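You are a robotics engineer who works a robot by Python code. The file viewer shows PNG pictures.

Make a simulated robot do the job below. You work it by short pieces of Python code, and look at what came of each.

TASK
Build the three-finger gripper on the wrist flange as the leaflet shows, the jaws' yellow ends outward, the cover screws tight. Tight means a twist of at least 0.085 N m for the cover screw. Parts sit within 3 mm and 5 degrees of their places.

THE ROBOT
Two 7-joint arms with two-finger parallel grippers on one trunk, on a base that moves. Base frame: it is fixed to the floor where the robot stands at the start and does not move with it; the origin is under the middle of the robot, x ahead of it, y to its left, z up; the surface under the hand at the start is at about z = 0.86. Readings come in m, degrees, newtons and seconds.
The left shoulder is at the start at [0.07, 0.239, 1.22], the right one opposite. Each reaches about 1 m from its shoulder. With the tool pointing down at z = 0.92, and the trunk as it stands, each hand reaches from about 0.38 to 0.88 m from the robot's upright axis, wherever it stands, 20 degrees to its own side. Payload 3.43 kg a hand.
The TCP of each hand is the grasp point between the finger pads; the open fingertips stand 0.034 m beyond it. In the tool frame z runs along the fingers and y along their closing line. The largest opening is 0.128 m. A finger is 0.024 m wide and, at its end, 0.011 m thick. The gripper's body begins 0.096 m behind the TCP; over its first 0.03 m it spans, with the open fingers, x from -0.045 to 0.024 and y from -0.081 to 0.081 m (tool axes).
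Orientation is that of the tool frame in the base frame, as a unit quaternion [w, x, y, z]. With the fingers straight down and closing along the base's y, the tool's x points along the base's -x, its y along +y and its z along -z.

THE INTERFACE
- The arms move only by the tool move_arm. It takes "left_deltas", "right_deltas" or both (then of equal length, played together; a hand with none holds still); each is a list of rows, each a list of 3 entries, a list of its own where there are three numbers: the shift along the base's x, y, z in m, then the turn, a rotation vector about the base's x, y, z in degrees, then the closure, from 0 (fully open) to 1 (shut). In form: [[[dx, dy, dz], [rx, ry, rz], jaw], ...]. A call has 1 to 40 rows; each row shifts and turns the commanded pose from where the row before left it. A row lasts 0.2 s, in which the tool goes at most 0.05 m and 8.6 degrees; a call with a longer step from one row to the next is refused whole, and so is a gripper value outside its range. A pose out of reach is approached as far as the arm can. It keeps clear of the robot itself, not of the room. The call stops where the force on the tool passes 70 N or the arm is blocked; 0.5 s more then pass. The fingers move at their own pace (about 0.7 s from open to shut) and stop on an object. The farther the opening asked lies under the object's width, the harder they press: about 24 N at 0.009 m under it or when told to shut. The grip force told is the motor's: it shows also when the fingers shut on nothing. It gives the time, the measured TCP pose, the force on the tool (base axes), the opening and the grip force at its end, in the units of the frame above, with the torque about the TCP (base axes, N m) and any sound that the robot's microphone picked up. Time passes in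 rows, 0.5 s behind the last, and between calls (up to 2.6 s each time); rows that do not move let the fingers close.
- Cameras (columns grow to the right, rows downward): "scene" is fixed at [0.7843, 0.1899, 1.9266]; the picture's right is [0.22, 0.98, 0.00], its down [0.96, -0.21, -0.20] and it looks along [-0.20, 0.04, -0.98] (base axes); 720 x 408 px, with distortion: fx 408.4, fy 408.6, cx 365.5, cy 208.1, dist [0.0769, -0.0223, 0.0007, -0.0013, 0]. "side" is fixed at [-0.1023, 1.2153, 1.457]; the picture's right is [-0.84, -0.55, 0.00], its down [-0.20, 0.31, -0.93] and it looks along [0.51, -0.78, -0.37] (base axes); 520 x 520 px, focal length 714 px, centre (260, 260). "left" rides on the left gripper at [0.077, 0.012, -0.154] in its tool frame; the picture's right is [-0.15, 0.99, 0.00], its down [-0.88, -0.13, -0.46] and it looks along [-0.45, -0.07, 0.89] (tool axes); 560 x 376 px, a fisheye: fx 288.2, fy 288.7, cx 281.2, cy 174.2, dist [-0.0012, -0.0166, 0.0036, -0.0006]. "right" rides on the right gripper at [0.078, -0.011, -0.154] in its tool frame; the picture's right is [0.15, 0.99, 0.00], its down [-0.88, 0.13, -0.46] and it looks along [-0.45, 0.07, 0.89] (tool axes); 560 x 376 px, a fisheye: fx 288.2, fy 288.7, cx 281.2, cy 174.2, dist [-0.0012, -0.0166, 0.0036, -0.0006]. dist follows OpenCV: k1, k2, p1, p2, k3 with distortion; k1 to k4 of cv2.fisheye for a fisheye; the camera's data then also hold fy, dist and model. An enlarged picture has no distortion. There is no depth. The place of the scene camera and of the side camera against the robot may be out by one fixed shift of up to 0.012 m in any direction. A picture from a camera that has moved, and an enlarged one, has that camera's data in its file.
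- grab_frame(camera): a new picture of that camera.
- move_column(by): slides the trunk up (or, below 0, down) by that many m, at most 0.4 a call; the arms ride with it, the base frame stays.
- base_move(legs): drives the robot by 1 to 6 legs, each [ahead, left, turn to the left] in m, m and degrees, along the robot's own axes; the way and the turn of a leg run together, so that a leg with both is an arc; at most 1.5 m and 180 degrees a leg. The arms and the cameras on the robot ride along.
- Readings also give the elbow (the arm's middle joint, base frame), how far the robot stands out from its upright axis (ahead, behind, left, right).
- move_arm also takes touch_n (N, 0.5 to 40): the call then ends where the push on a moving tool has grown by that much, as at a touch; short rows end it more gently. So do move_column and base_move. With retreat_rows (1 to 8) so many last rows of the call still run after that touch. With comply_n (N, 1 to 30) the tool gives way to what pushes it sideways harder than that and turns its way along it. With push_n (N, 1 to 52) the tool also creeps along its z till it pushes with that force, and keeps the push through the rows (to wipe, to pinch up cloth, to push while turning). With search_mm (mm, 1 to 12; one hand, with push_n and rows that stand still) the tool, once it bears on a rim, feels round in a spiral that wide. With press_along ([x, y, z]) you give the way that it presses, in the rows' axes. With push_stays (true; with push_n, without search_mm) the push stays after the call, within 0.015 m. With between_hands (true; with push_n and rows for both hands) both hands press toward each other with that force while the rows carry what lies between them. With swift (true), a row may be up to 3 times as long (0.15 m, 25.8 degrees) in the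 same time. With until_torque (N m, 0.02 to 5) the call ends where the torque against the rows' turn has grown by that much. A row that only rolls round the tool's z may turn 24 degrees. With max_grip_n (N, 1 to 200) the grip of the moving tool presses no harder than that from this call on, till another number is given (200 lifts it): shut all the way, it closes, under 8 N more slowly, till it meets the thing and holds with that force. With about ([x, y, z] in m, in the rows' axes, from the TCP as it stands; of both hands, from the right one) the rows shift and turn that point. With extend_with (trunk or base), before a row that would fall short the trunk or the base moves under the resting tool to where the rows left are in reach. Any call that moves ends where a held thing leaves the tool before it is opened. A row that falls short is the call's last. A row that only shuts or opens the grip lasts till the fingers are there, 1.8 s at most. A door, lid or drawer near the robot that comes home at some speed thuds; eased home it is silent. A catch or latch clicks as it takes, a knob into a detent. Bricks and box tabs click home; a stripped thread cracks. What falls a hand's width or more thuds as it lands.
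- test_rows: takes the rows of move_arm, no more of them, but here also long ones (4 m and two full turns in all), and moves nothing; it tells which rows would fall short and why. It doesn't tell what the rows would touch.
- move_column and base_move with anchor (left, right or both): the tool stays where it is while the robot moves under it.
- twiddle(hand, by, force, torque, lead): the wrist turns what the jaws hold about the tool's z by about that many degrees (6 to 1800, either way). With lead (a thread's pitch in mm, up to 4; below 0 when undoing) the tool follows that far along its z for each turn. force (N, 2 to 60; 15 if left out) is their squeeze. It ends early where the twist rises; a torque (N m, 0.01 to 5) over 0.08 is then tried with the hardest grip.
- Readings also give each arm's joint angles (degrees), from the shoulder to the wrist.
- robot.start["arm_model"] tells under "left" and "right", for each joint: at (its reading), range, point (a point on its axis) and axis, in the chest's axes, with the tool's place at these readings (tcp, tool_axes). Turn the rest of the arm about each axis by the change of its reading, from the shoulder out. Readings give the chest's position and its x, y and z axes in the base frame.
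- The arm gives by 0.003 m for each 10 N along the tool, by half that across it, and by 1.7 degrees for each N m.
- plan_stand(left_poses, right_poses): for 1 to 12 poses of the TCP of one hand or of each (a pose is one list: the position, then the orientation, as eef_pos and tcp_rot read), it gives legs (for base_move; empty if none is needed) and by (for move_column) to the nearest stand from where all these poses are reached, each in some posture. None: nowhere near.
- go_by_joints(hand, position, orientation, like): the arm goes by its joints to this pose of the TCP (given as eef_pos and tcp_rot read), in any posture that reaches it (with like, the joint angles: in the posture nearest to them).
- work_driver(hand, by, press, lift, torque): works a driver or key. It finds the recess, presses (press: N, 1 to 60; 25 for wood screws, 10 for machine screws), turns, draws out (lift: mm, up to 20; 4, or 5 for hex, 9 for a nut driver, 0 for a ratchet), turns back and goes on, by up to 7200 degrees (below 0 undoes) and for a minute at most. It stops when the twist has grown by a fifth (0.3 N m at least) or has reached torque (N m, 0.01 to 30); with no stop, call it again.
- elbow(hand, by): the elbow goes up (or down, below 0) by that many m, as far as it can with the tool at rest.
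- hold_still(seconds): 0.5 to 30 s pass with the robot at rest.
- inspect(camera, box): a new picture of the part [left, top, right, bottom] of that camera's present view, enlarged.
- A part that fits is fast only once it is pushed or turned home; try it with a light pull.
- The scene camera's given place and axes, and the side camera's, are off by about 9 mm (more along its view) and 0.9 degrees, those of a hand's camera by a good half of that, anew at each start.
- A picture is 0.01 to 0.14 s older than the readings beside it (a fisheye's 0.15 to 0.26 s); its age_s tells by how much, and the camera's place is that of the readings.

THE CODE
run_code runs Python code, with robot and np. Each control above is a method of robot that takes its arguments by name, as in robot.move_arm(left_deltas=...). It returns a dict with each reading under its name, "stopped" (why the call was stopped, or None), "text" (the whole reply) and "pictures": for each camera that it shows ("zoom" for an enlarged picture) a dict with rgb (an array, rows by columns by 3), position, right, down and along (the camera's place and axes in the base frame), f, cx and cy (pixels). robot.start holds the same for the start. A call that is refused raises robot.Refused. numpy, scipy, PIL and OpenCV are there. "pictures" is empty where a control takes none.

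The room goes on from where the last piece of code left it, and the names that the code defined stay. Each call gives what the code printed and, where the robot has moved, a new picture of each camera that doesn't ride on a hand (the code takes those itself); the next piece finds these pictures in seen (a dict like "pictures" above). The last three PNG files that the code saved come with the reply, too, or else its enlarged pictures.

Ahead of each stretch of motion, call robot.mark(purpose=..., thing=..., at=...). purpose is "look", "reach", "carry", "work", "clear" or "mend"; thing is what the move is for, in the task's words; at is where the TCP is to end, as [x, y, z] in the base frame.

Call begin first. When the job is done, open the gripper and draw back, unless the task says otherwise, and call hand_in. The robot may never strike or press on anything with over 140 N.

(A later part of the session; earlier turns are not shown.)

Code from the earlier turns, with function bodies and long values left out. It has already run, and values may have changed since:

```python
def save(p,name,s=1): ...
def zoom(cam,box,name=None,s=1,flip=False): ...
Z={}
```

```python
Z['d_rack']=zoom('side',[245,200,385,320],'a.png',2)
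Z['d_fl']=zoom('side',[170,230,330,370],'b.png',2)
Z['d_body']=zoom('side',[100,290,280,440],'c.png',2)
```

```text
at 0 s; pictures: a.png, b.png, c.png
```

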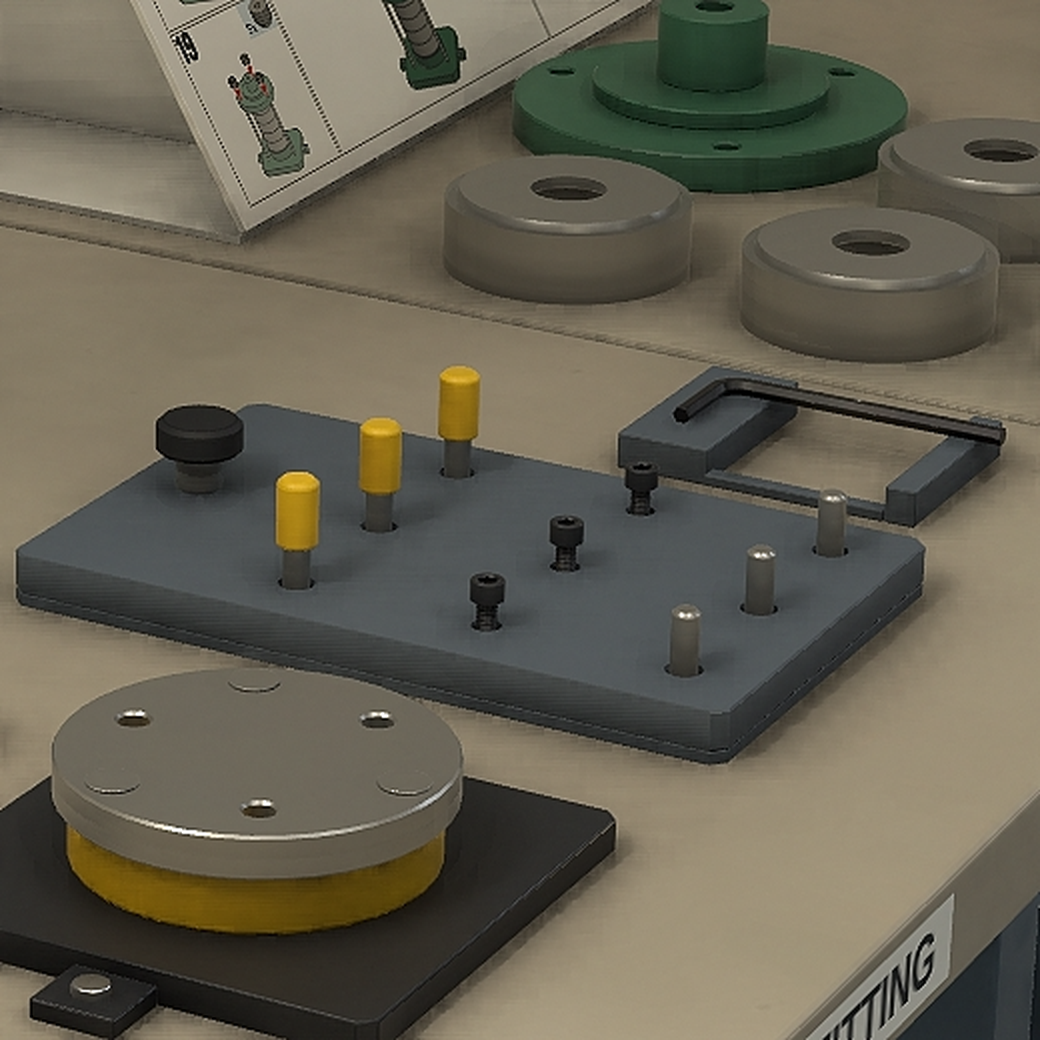

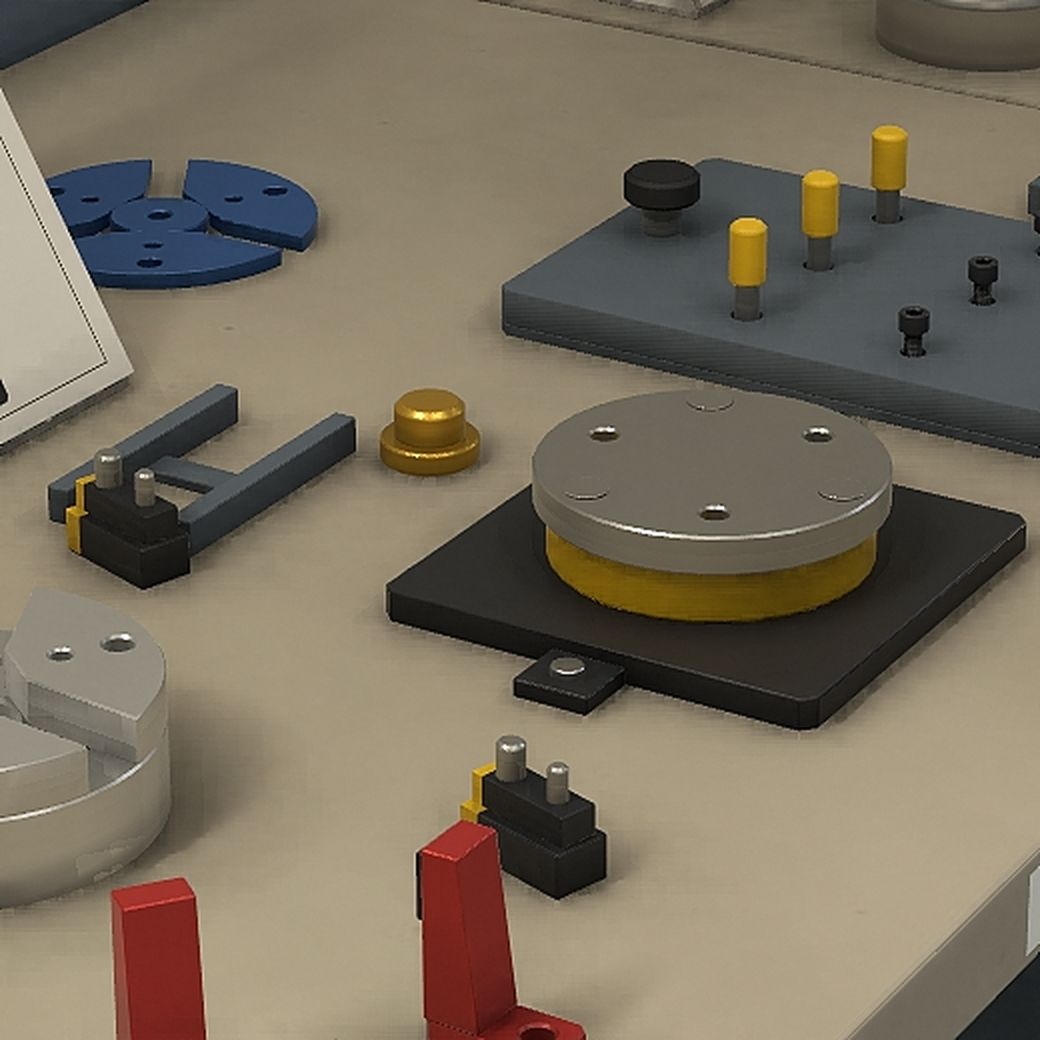

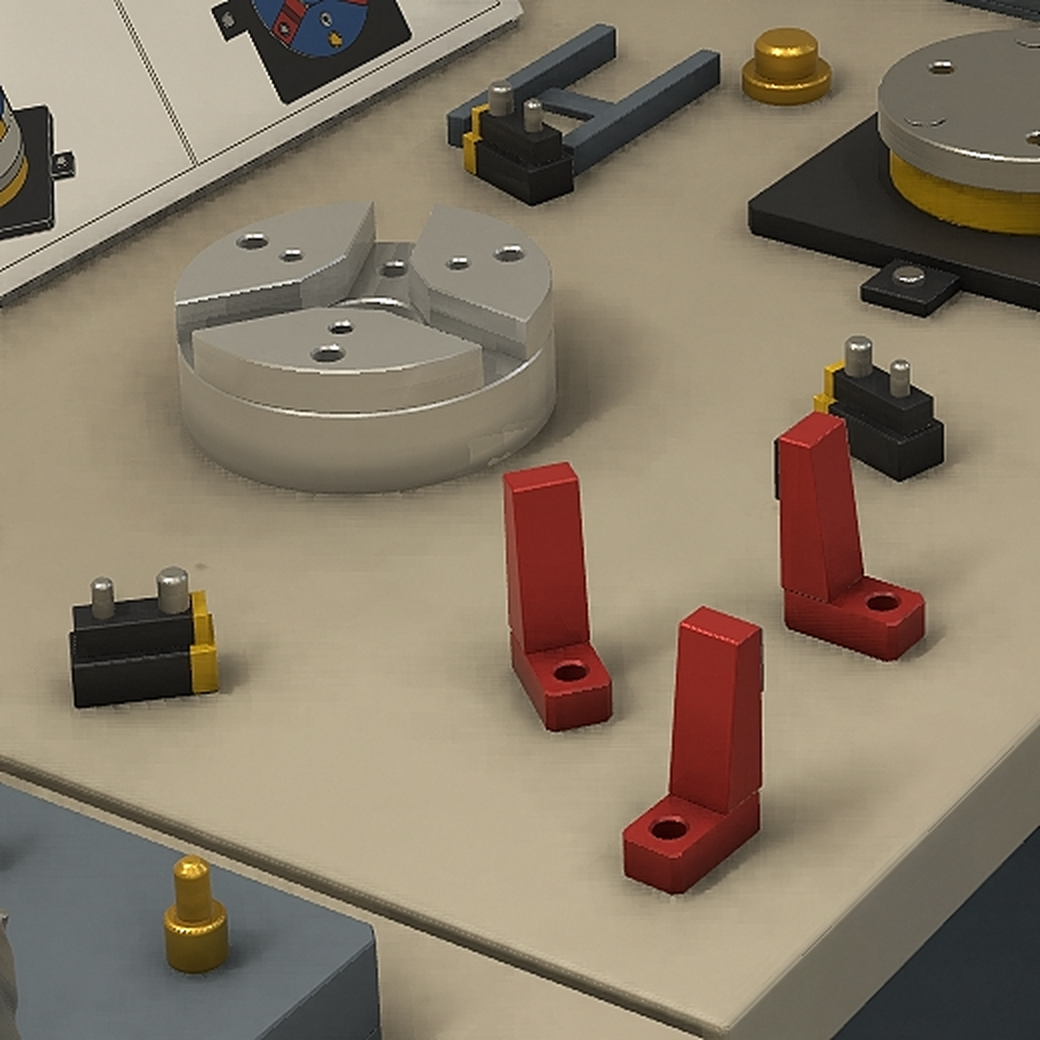

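```python
r=robot.grab_frame(camera='left'); print(r['text']); L0=r['pictures']['left']; save(L0,'a.png',2)
print({k:(v if k!='rgb' else v.shape) for k,v in L0.items()})
r=robot.grab_frame(camera='right'); R0=r['pictures']['right']; save(R0,'b.png',2)
print({k:(v if k!='rgb' else v.shape) for k,v in R0.items()})
print(robot.start['arm_model'])
```

```text
taken
{'position': array([0.383 , 0.3666, 1.33  ]), 'right': array([ 1.459e-01,  9.893e-01, -8.000e-04]), 'down': array([ 0.8808, -0.1295,  0.4554]), 'along': array([ 0.4505, -0.0672, -0.8903]), 'f': 288.2, 'cx': 281.2, 'cy': 174.2, 'fy': 288.7, 'dist': array([-0.0012, -0.0166,  0.0036, -0.0006]), 'model': 'fisheye', 'age_s': 0.188, 'rgb': (376, 560, 3)}
{'position': array([ 0.4429, -0.055 ,  1.3734]), 'right': array([-1.450e-01,  9.894e-01, -9.000e-04]), 'down': array([0.8812, 0.1296, 0.4547]), 'along': array([ 0.4501,  0.0652, -0.8906]), 'f': 288.2, 'cx': 281.2, 'cy': 174.2, 'fy': 288.7, 'dist': array([-0.0012, -0.0166,  0.0036, -0.0006]), 'model': 'fisheye', 'age_s': 0.188, 'rgb': (376, 560, 3)}
{'left': {'at': [-19.49, 130.51, 28.79, 119.87, 125.1, -74.85, 42.39], 'range': [[-66.0, 170.0], [-23.0, 147.0], [-147.0, 147.0], [2.0, 144.0], [-164.0, 164.0], [-115.0, 115.0], [-172.0, 172.0]], 'point': [[0.0656, 0.1619, 0.0008], [0.0656, 0.238, 0.0009], [0.0931, 0.3356, 0.0798], [0.1884, 0.5532, 0.2658], [0.2869, 0.4996, 0.2563], [0.4506, 0.3509, 0.1974], [0.451, 0.351, 0.1424]], 'axis': [[0.0, -1.0, -0.0012], [0.9439, 0.0004, -0.3301], [-0.2145, -0.7596, -0.6141], [0.2346, 0.5702, -0.7873], [-0.7153, 0.6497, 0.2574], [-0.6734, -0.7392, -0.0058], [-0.0069, -0.0015, 1.0]], 'slides': [False, False, False, False, False, False, False], 'tcp': [0.4523, 0.3513, -0.0386], 'tool_axes': [[-1.0, -0.0009, -0.0069], [-0.0009, 1.0, 0.0014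], [0.0069, 0.0015, -1.0]]}, 'right': {'at': [100.03, 18.29, -64.93, 101.28, -73.9, 115.15, -91.29], 'range': [[-66.0, 170.0], [-23.0, 147.0], [-147.0, 147.0], [2.0, 144.0], [-164.0, 164.0], [-115.0, 115.0], [-172.0, 172.0]], 'point': [[0.0656, -0.1647, 0.0004], [0.0656, -0.2408, 0.0003], [0.1857, -0.2812, 0.022], [0.4725, -0.3473, 0.0878], [0.5056, -0.2544, 0.1421], [0.5097, -0.0474, 0.2397], [0.51, -0.0474, 0.1847]], 'axis': [[0.0, -1.0, -0.0012], [0.1778, 0.0011, -0.9841], [0.9344, -0.3139, 0.1684], [-0.2918, -0.4033, 0.8673], [0.0176, 0.9043, 0.4264], [-0.9997, 0.0224, -0.0062], [0.0062, 0.0015, -1.0]], 'slides': [False, False, False, False, False, False, False], 'tcp': [0.5111, -0.0471, 0.0037], 'tool_axes': [[-1.0, -0.0002, -0.0062], [-0.0002, 1.0, 0.0015], [0.0062, 0.0015, -1.0]]}}
at 0 s; pictures: a.png, b.png
```

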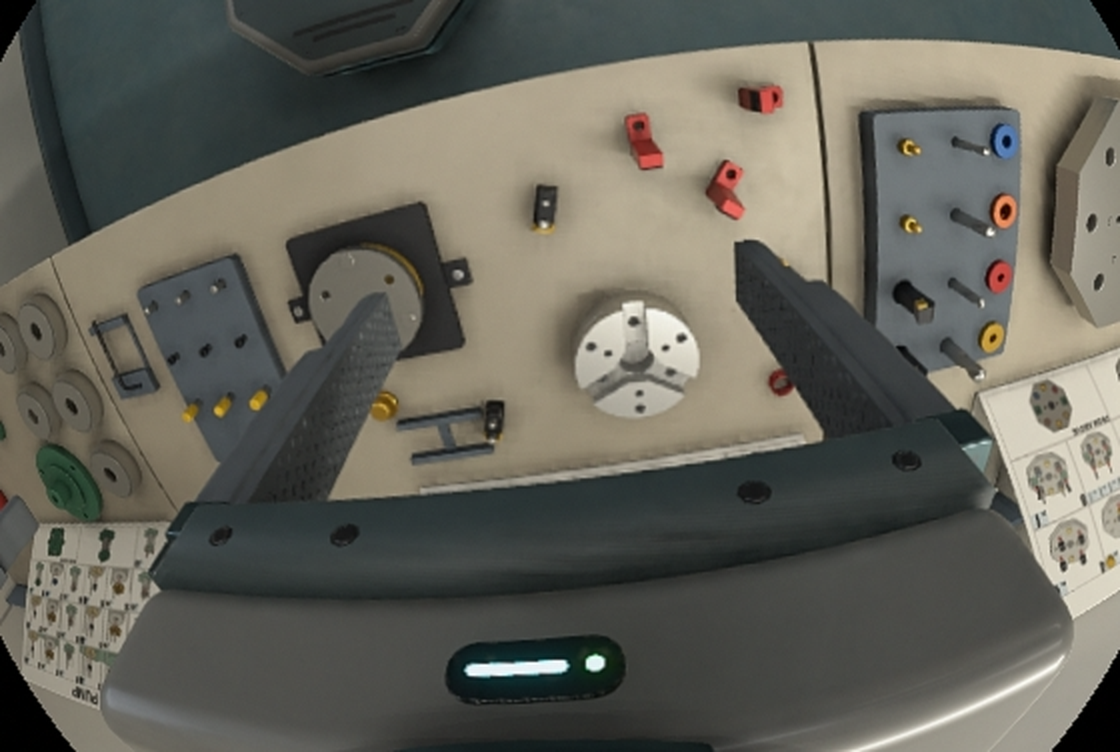

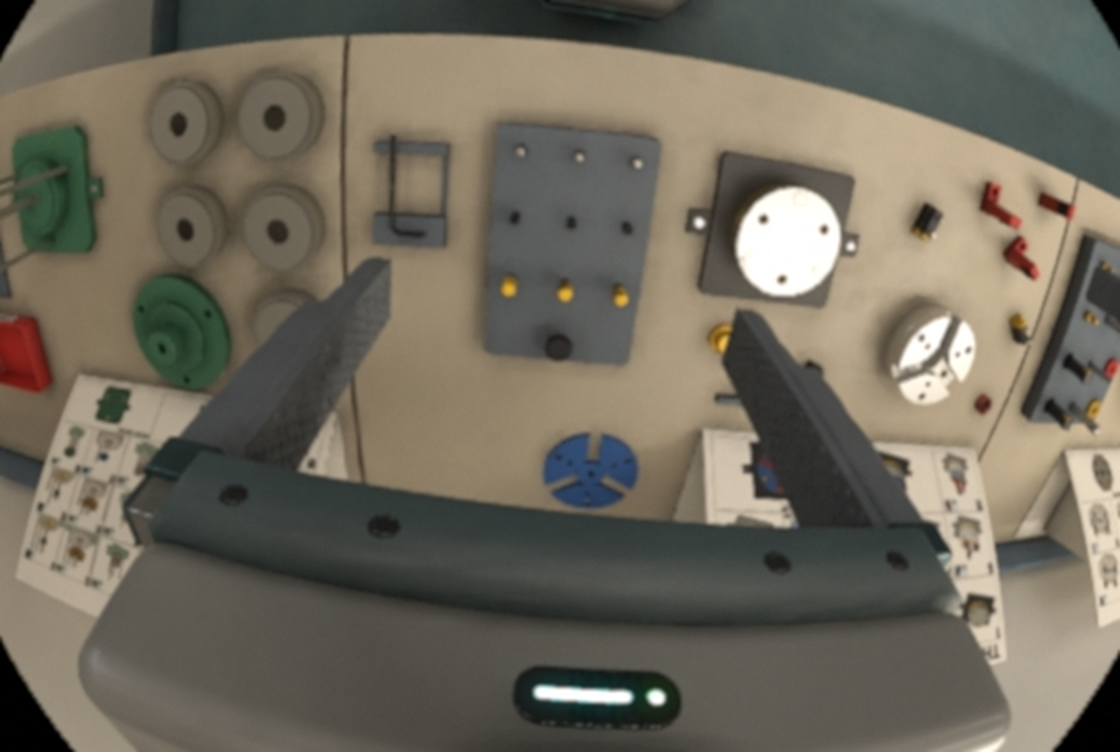

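```python
import numpy as np, pickle
from scipy.spatial.transform import Rotation as Rot
from scipy.optimize import least_squares
np.set_printoptions(precision=4,suppress=True,linewidth=150)
def camR(p):
    M=np.stack([p['right'],p['down'],p['along']],1).astype(float)
    U,_,Vt=np.linalg.svd(M); return U@Vt
def proj_full(p,X):
    c=camR(p).T@(np.array(X)-p['position'])
    x,y=c[0]/c[2],c[1]/c[2]
    d=p.get('dist',None)
    fy=p.get('fy',p['f'])
    if d is None: return np.array([p['f']*x+p['cx'],fy*y+p['cy']])
    if p.get('model')=='fisheye':
        r=np.hypot(c[0],c[1]); th=np.arctan2(r,c[2]); td=th*(1+d[0]*th**2+d[1]*th**4+d[2]*th**6+d[3]*th**8)
        return np.array([p['f']*td*c[0]/r+p['cx'],fy*td*c[1]/r+p['cy']])
    r2=x*x+y*y; k=1+d[0]*r2+d[1]*r2*r2+d[4]*r2**3
    return np.array([p['f']*(x*k+2*d[2]*x*y+d[3]*(r2+2*x*x))+p['cx'],fy*(y*k+d[2]*(r2+2*y*y)+2*d[3]*x*y)+p['cy']])
def ray0(p,u,v):
    d=camR(p)@np.array([(u-p['cx'])/p['f'],(v-p['cy'])/p.get('fy',p['f']),1]); return np.array(p['position']),d/np.linalg.norm(d)
def tri(rays):
    A=np.zeros((3,3));b=np.zeros(3)
    for o,d in rays:
        M=np.eye(3)-np.outer(d,d);A+=M;b+=M@o
    X=np.linalg.solve(A,b)
    return X,[np.linalg.norm(np.cross(X-o,d)) for o,d in rays]
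for nm,a,b in [('h1',(672,160),(712,512)),('h2',(497,207),(818,434)),('h3',(624,331),(604,433))]:
    print(nm,tri([ray0(Z['s_fl'],a[0]/2,a[1]/2),ray0(Z['d_fl'],b[0]/2,b[1]/2)]))
S0=robot.start['pictures']['scene'];D0=robot.start['pictures']['side']
print({k:(v if k!='rgb' else v.shape) for k,v in S0.items()})
z=zoom('left',[140,100,240,180],'a.png',2);print({k:(v if k!='rgb' else v.shape) for k,v in z.items()})
z=zoom('right',[345,75,440,155],'b.png',2);print({k:(v if k!='rgb' else v.shape) for k,v in z.items()})
z=zoom('scene',[260,295,380,363],'c.png',2);print({k:(v if k!='rgb' else v.shape) for k,v in z.items()})
```

```text
h1 (array([0.516 , 0.1963, 0.9089]), [np.float64(0.004411310483288631), np.float64(0.004411310483288644)])
h2 (array([0.5187, 0.1341, 0.9093]), [np.float64(0.003798463842266442), np.float64(0.0037984638422665883)])
h3 (array([0.5709, 0.1679, 0.9094]), [np.float64(0.004250435879155981), np.float64(0.004250435879155908)])
{'position': array([0.7843, 0.1899, 1.9266]), 'right': array([0.2193, 0.9757, 0.    ]), 'down': array([ 0.9557, -0.2148, -0.2014]), 'along': array([-0.1965,  0.0442, -0.9795]), 'f': 408.4, 'cx': 365.5, 'cy': 208.1, 'fy': 408.6, 'dist': array([ 0.0769, -0.0223,  0.0007, -0.0013,  0.    ]), 'model': 'radial', 'age_s': 0.045, 'rgb': (408, 720, 3)}
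{'position': array([0.383 , 0.3666, 1.33  ]), 'right': array([ 0.1459,  0.9893, -0.0008]), 'down': array([ 0.8808, -0.1295,  0.4554]), 'along': array([ 0.4505, -0.0672, -0.8903]), 'f': 1385.6, 'cx': 759.1, 'cy': 463.6, 'age_s': 0.188, 'rgb': (560, 560, 3)}
{'position': array([ 0.4429, -0.055 ,  1.3734]), 'right': array([-0.145 ,  0.9894, -0.0009]), 'down': array([0.8812, 0.1296, 0.4547]), 'along': array([ 0.4501,  0.0652, -0.8906]), 'f': 1328.4, 'cx': -299.7, 'cy': 592.6, 'age_s': 0.188, 'rgb': (560, 560, 3)}
{'position': array([0.7843, 0.1899, 1.9266]), 'right': array([0.2193, 0.9757, 0.    ]), 'down': array([ 0.9557, -0.2148, -0.2014]), 'along': array([-0.1965,  0.0442, -0.9795]), 'f': 2471.5, 'cx': 632.2, 'cy': -518.0, 'age_s': 0.045, 'rgb': (411, 720, 3)}
at 0 s; pictures: a.png, b.png, c.png
```

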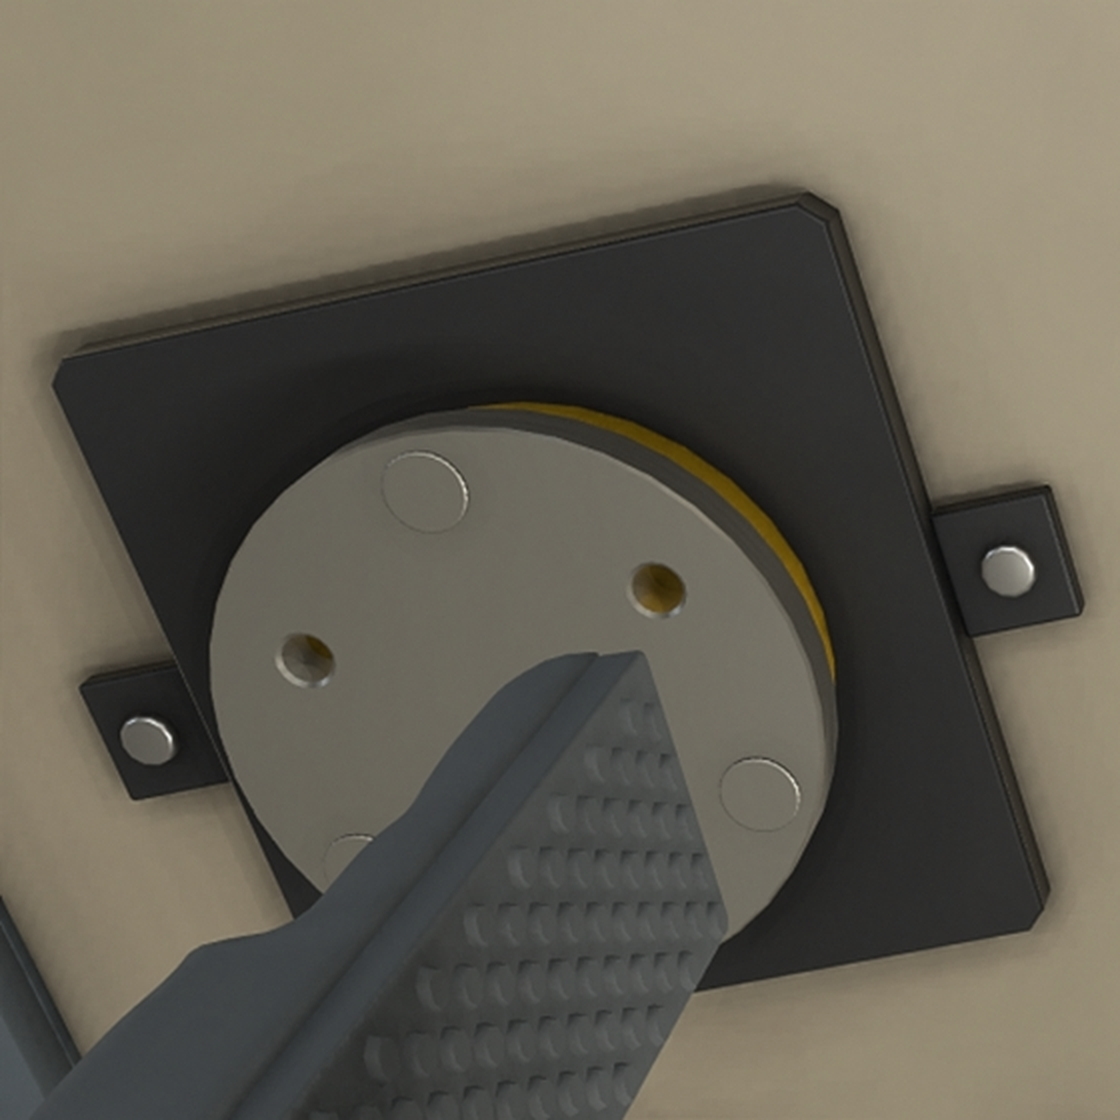

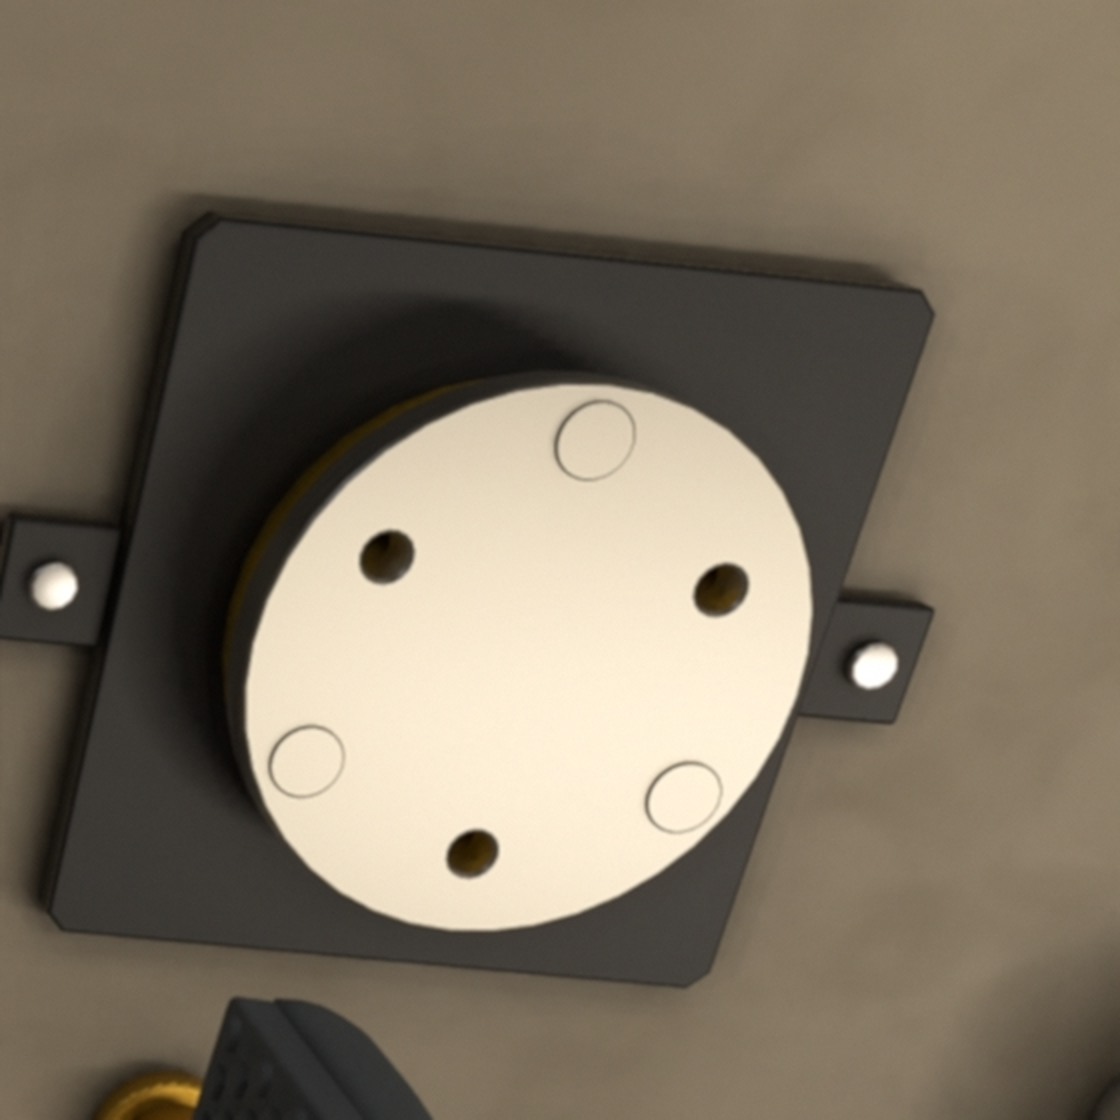

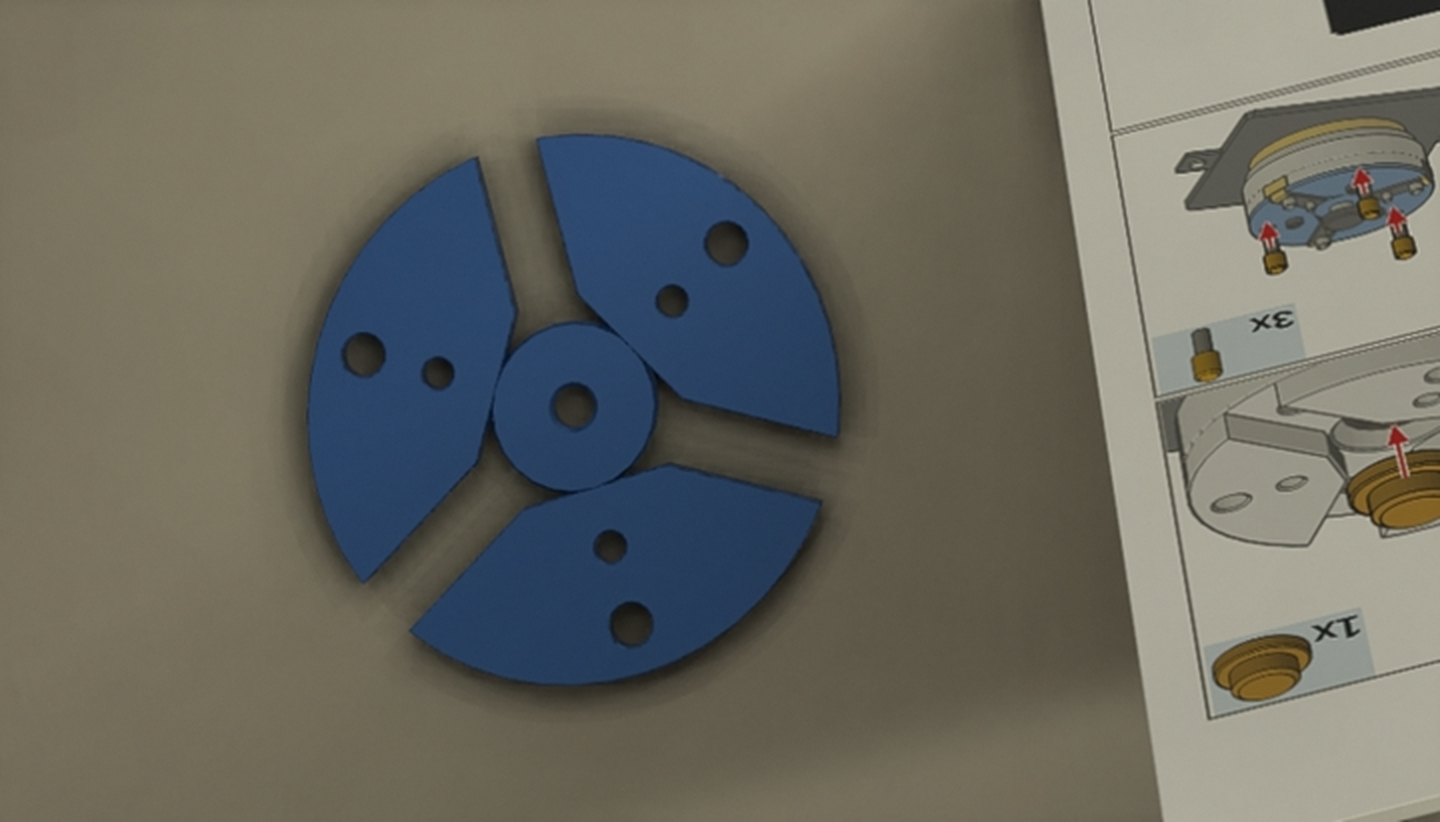

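```python
PICS={}
cur={'left':(np.array(robot.start['left_eef_pos']),np.array(robot.start['left_tcp_rot'])),'right':(np.array(robot.start['right_eef_pos']),np.array(robot.start['right_tcp_rot']))}
def Z_(pid,cam,box,name=None,s=2):
    z=zoom(cam,box,name,s); z['cam']=cam; z['s']=s; z['box']=box; z['tcp']={k:(v[0].copy(),v[1].copy()) for k,v in cur.items()}; PICS[pid]=z; return z
for k in Z:
    Z[k]['cam']='scene' if k[0]=='s' else 'side'; Z[k]['s']=2; Z[k]['tcp']=dict(cur); PICS[k]=Z[k]
Z_('l_fl','left',[140,100,240,180]); Z_('r_fl','right',[345,75,440,155]); Z_('s_cov','scene',[260,295,380,363])
Z_('l_body','left',[272,135,366,215],'a.png')
Z_('r_rack','right',[235,60,335,185],'b.png')
Z_('r_cov','right',[250,190,344,270],'c.png')
```

```text
at 0 s; pictures: a.png, b.png, c.png
```

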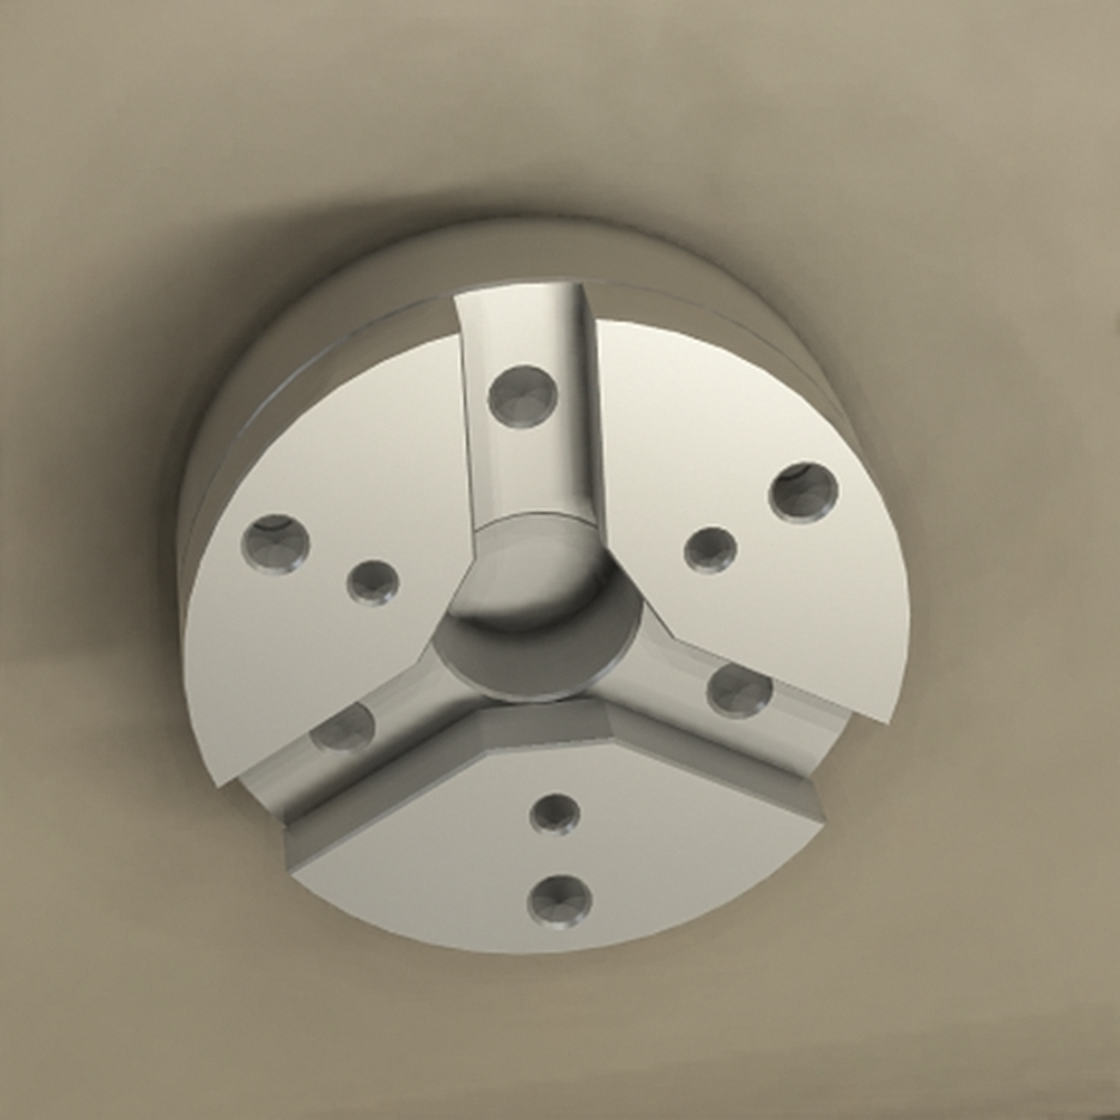

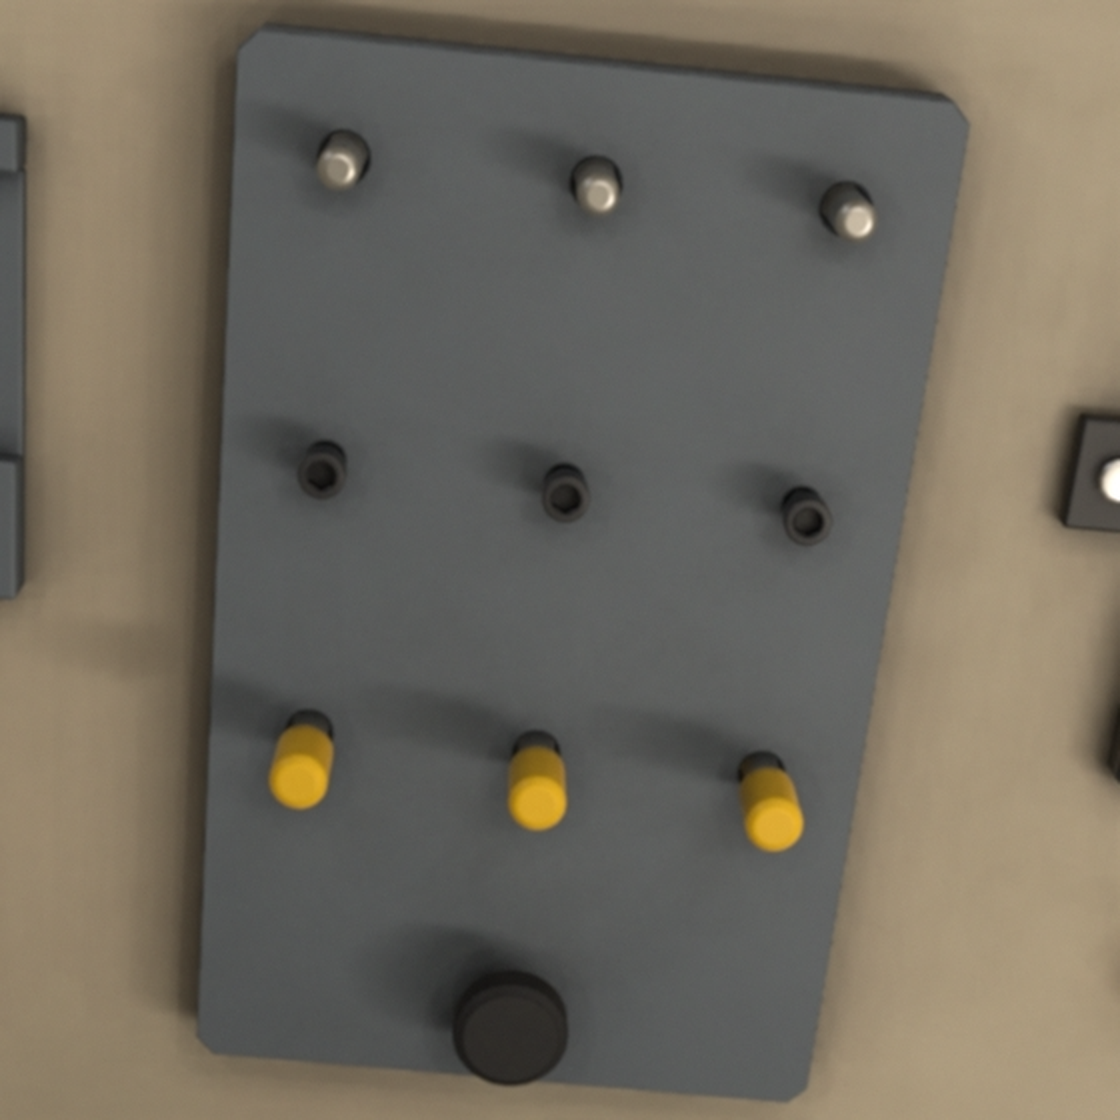

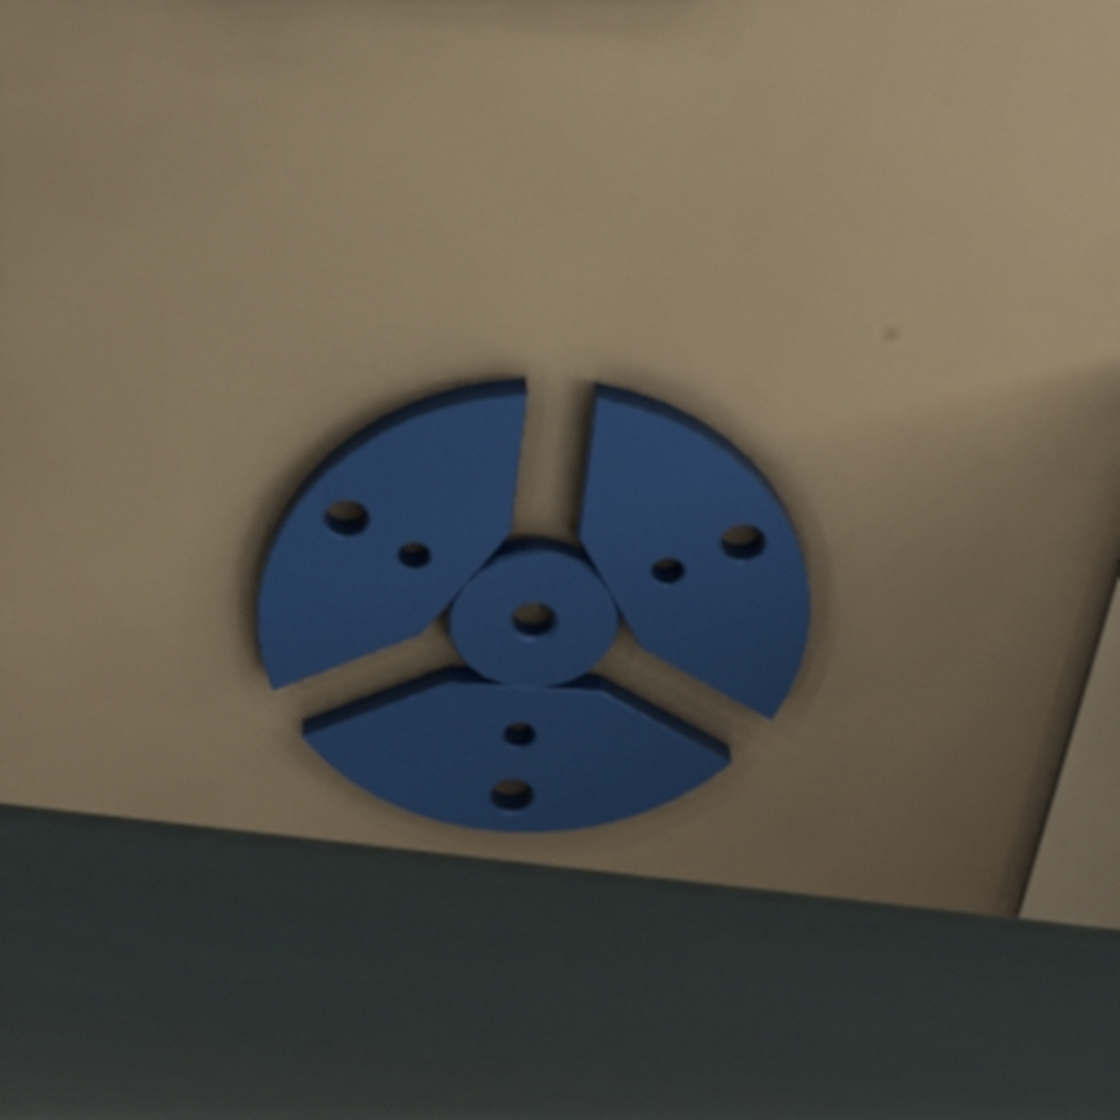

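```python
Z_('l_fing','left',[255,35,400,125],'a.png')
Z_('l_rack','left',[45,130,145,220],'b.png')
Z_('r_body','right',[430,90,540,210],'c.png')
```

```text
at 0 s; pictures: a.png, b.png, c.png
```

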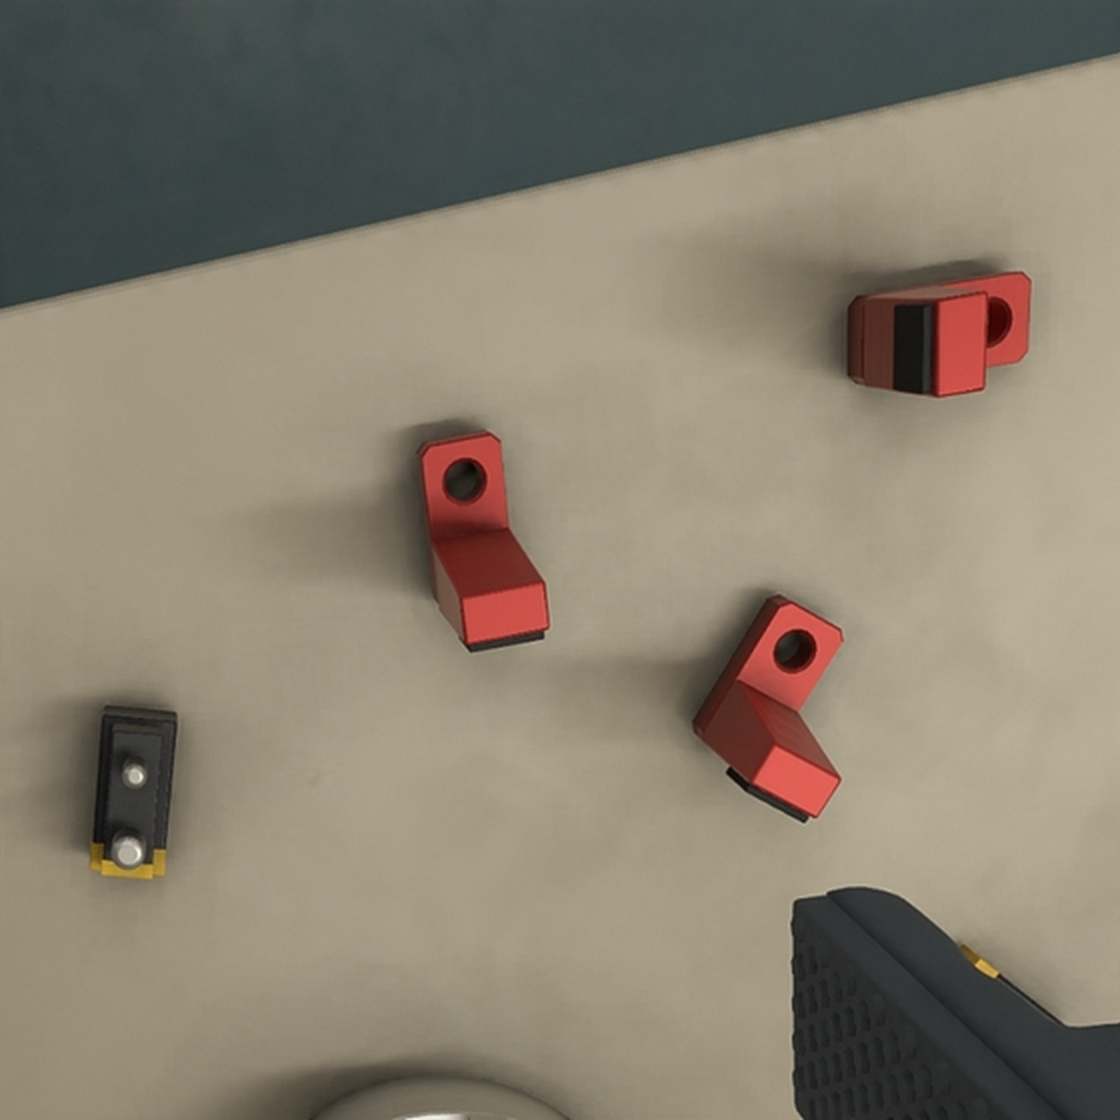

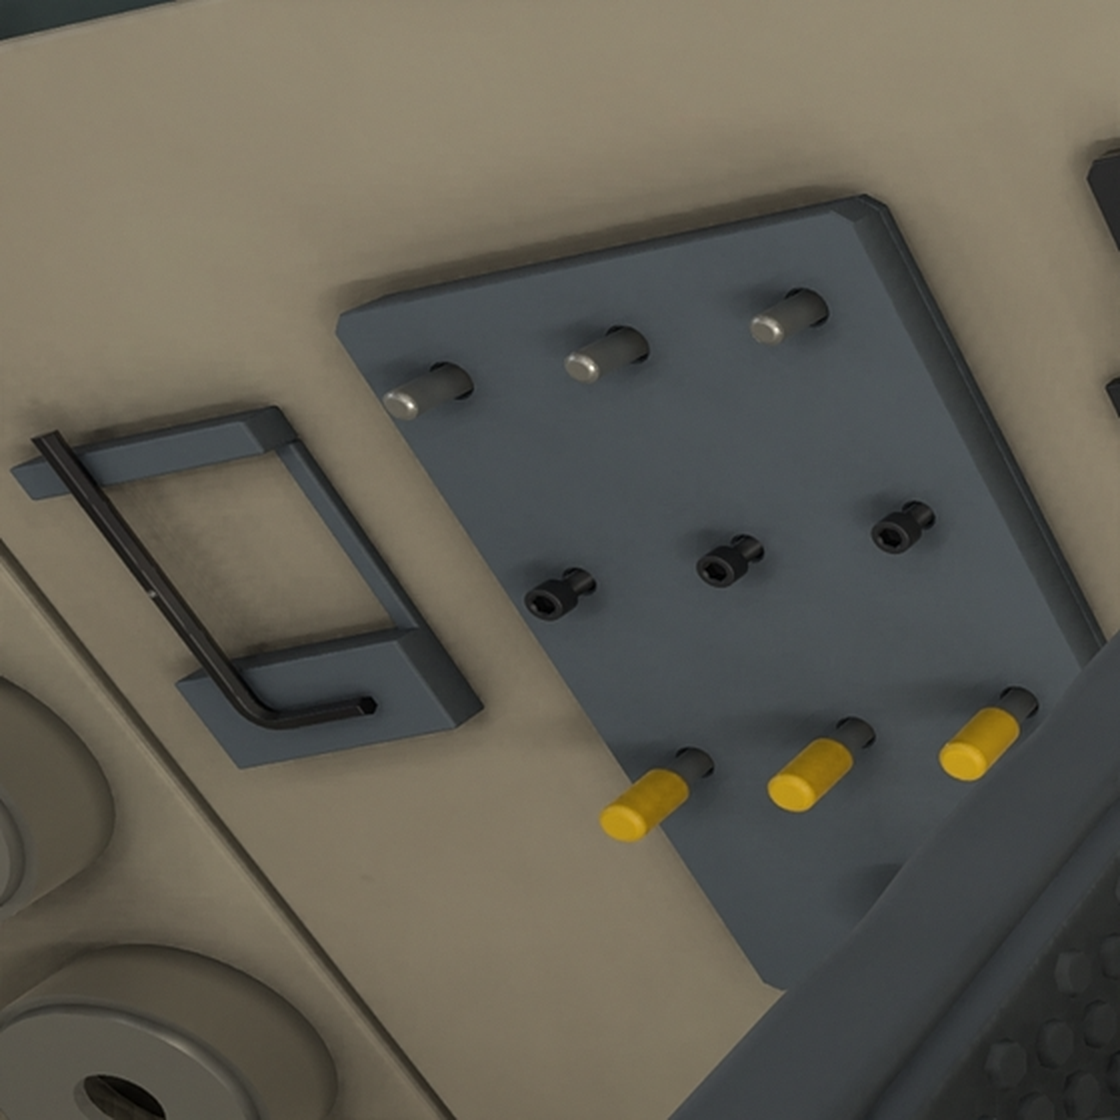

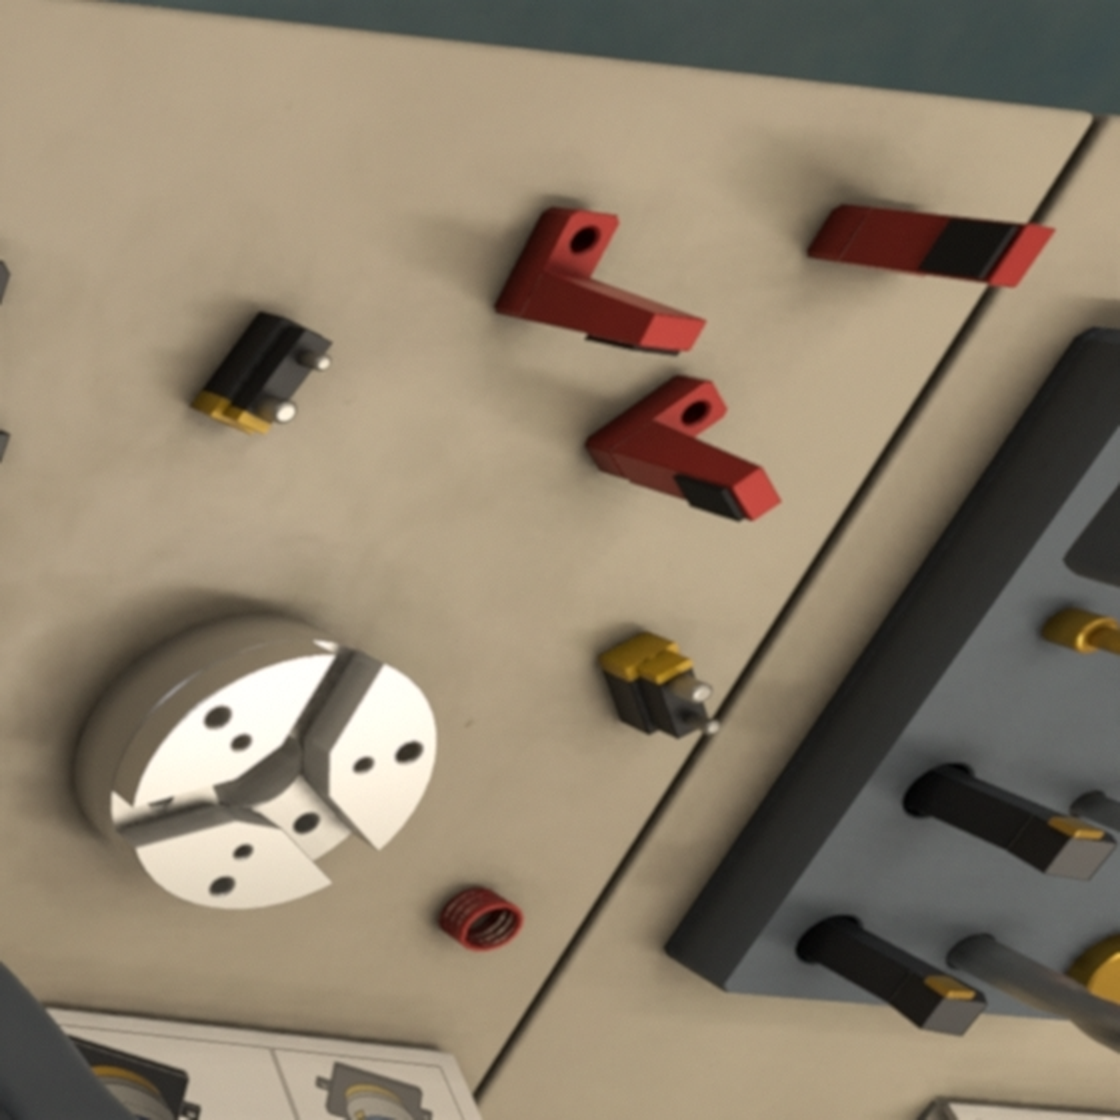

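```python
Z_('d_lf','side',[205,110,315,220],'a.png')
Z_('d_rf','side',[305,35,395,125],'b.png')
Z_('s_lf','scene',[355,60,475,130],'c.png')
```

```text
at 0 s; pictures: a.png, b.png, c.png
```

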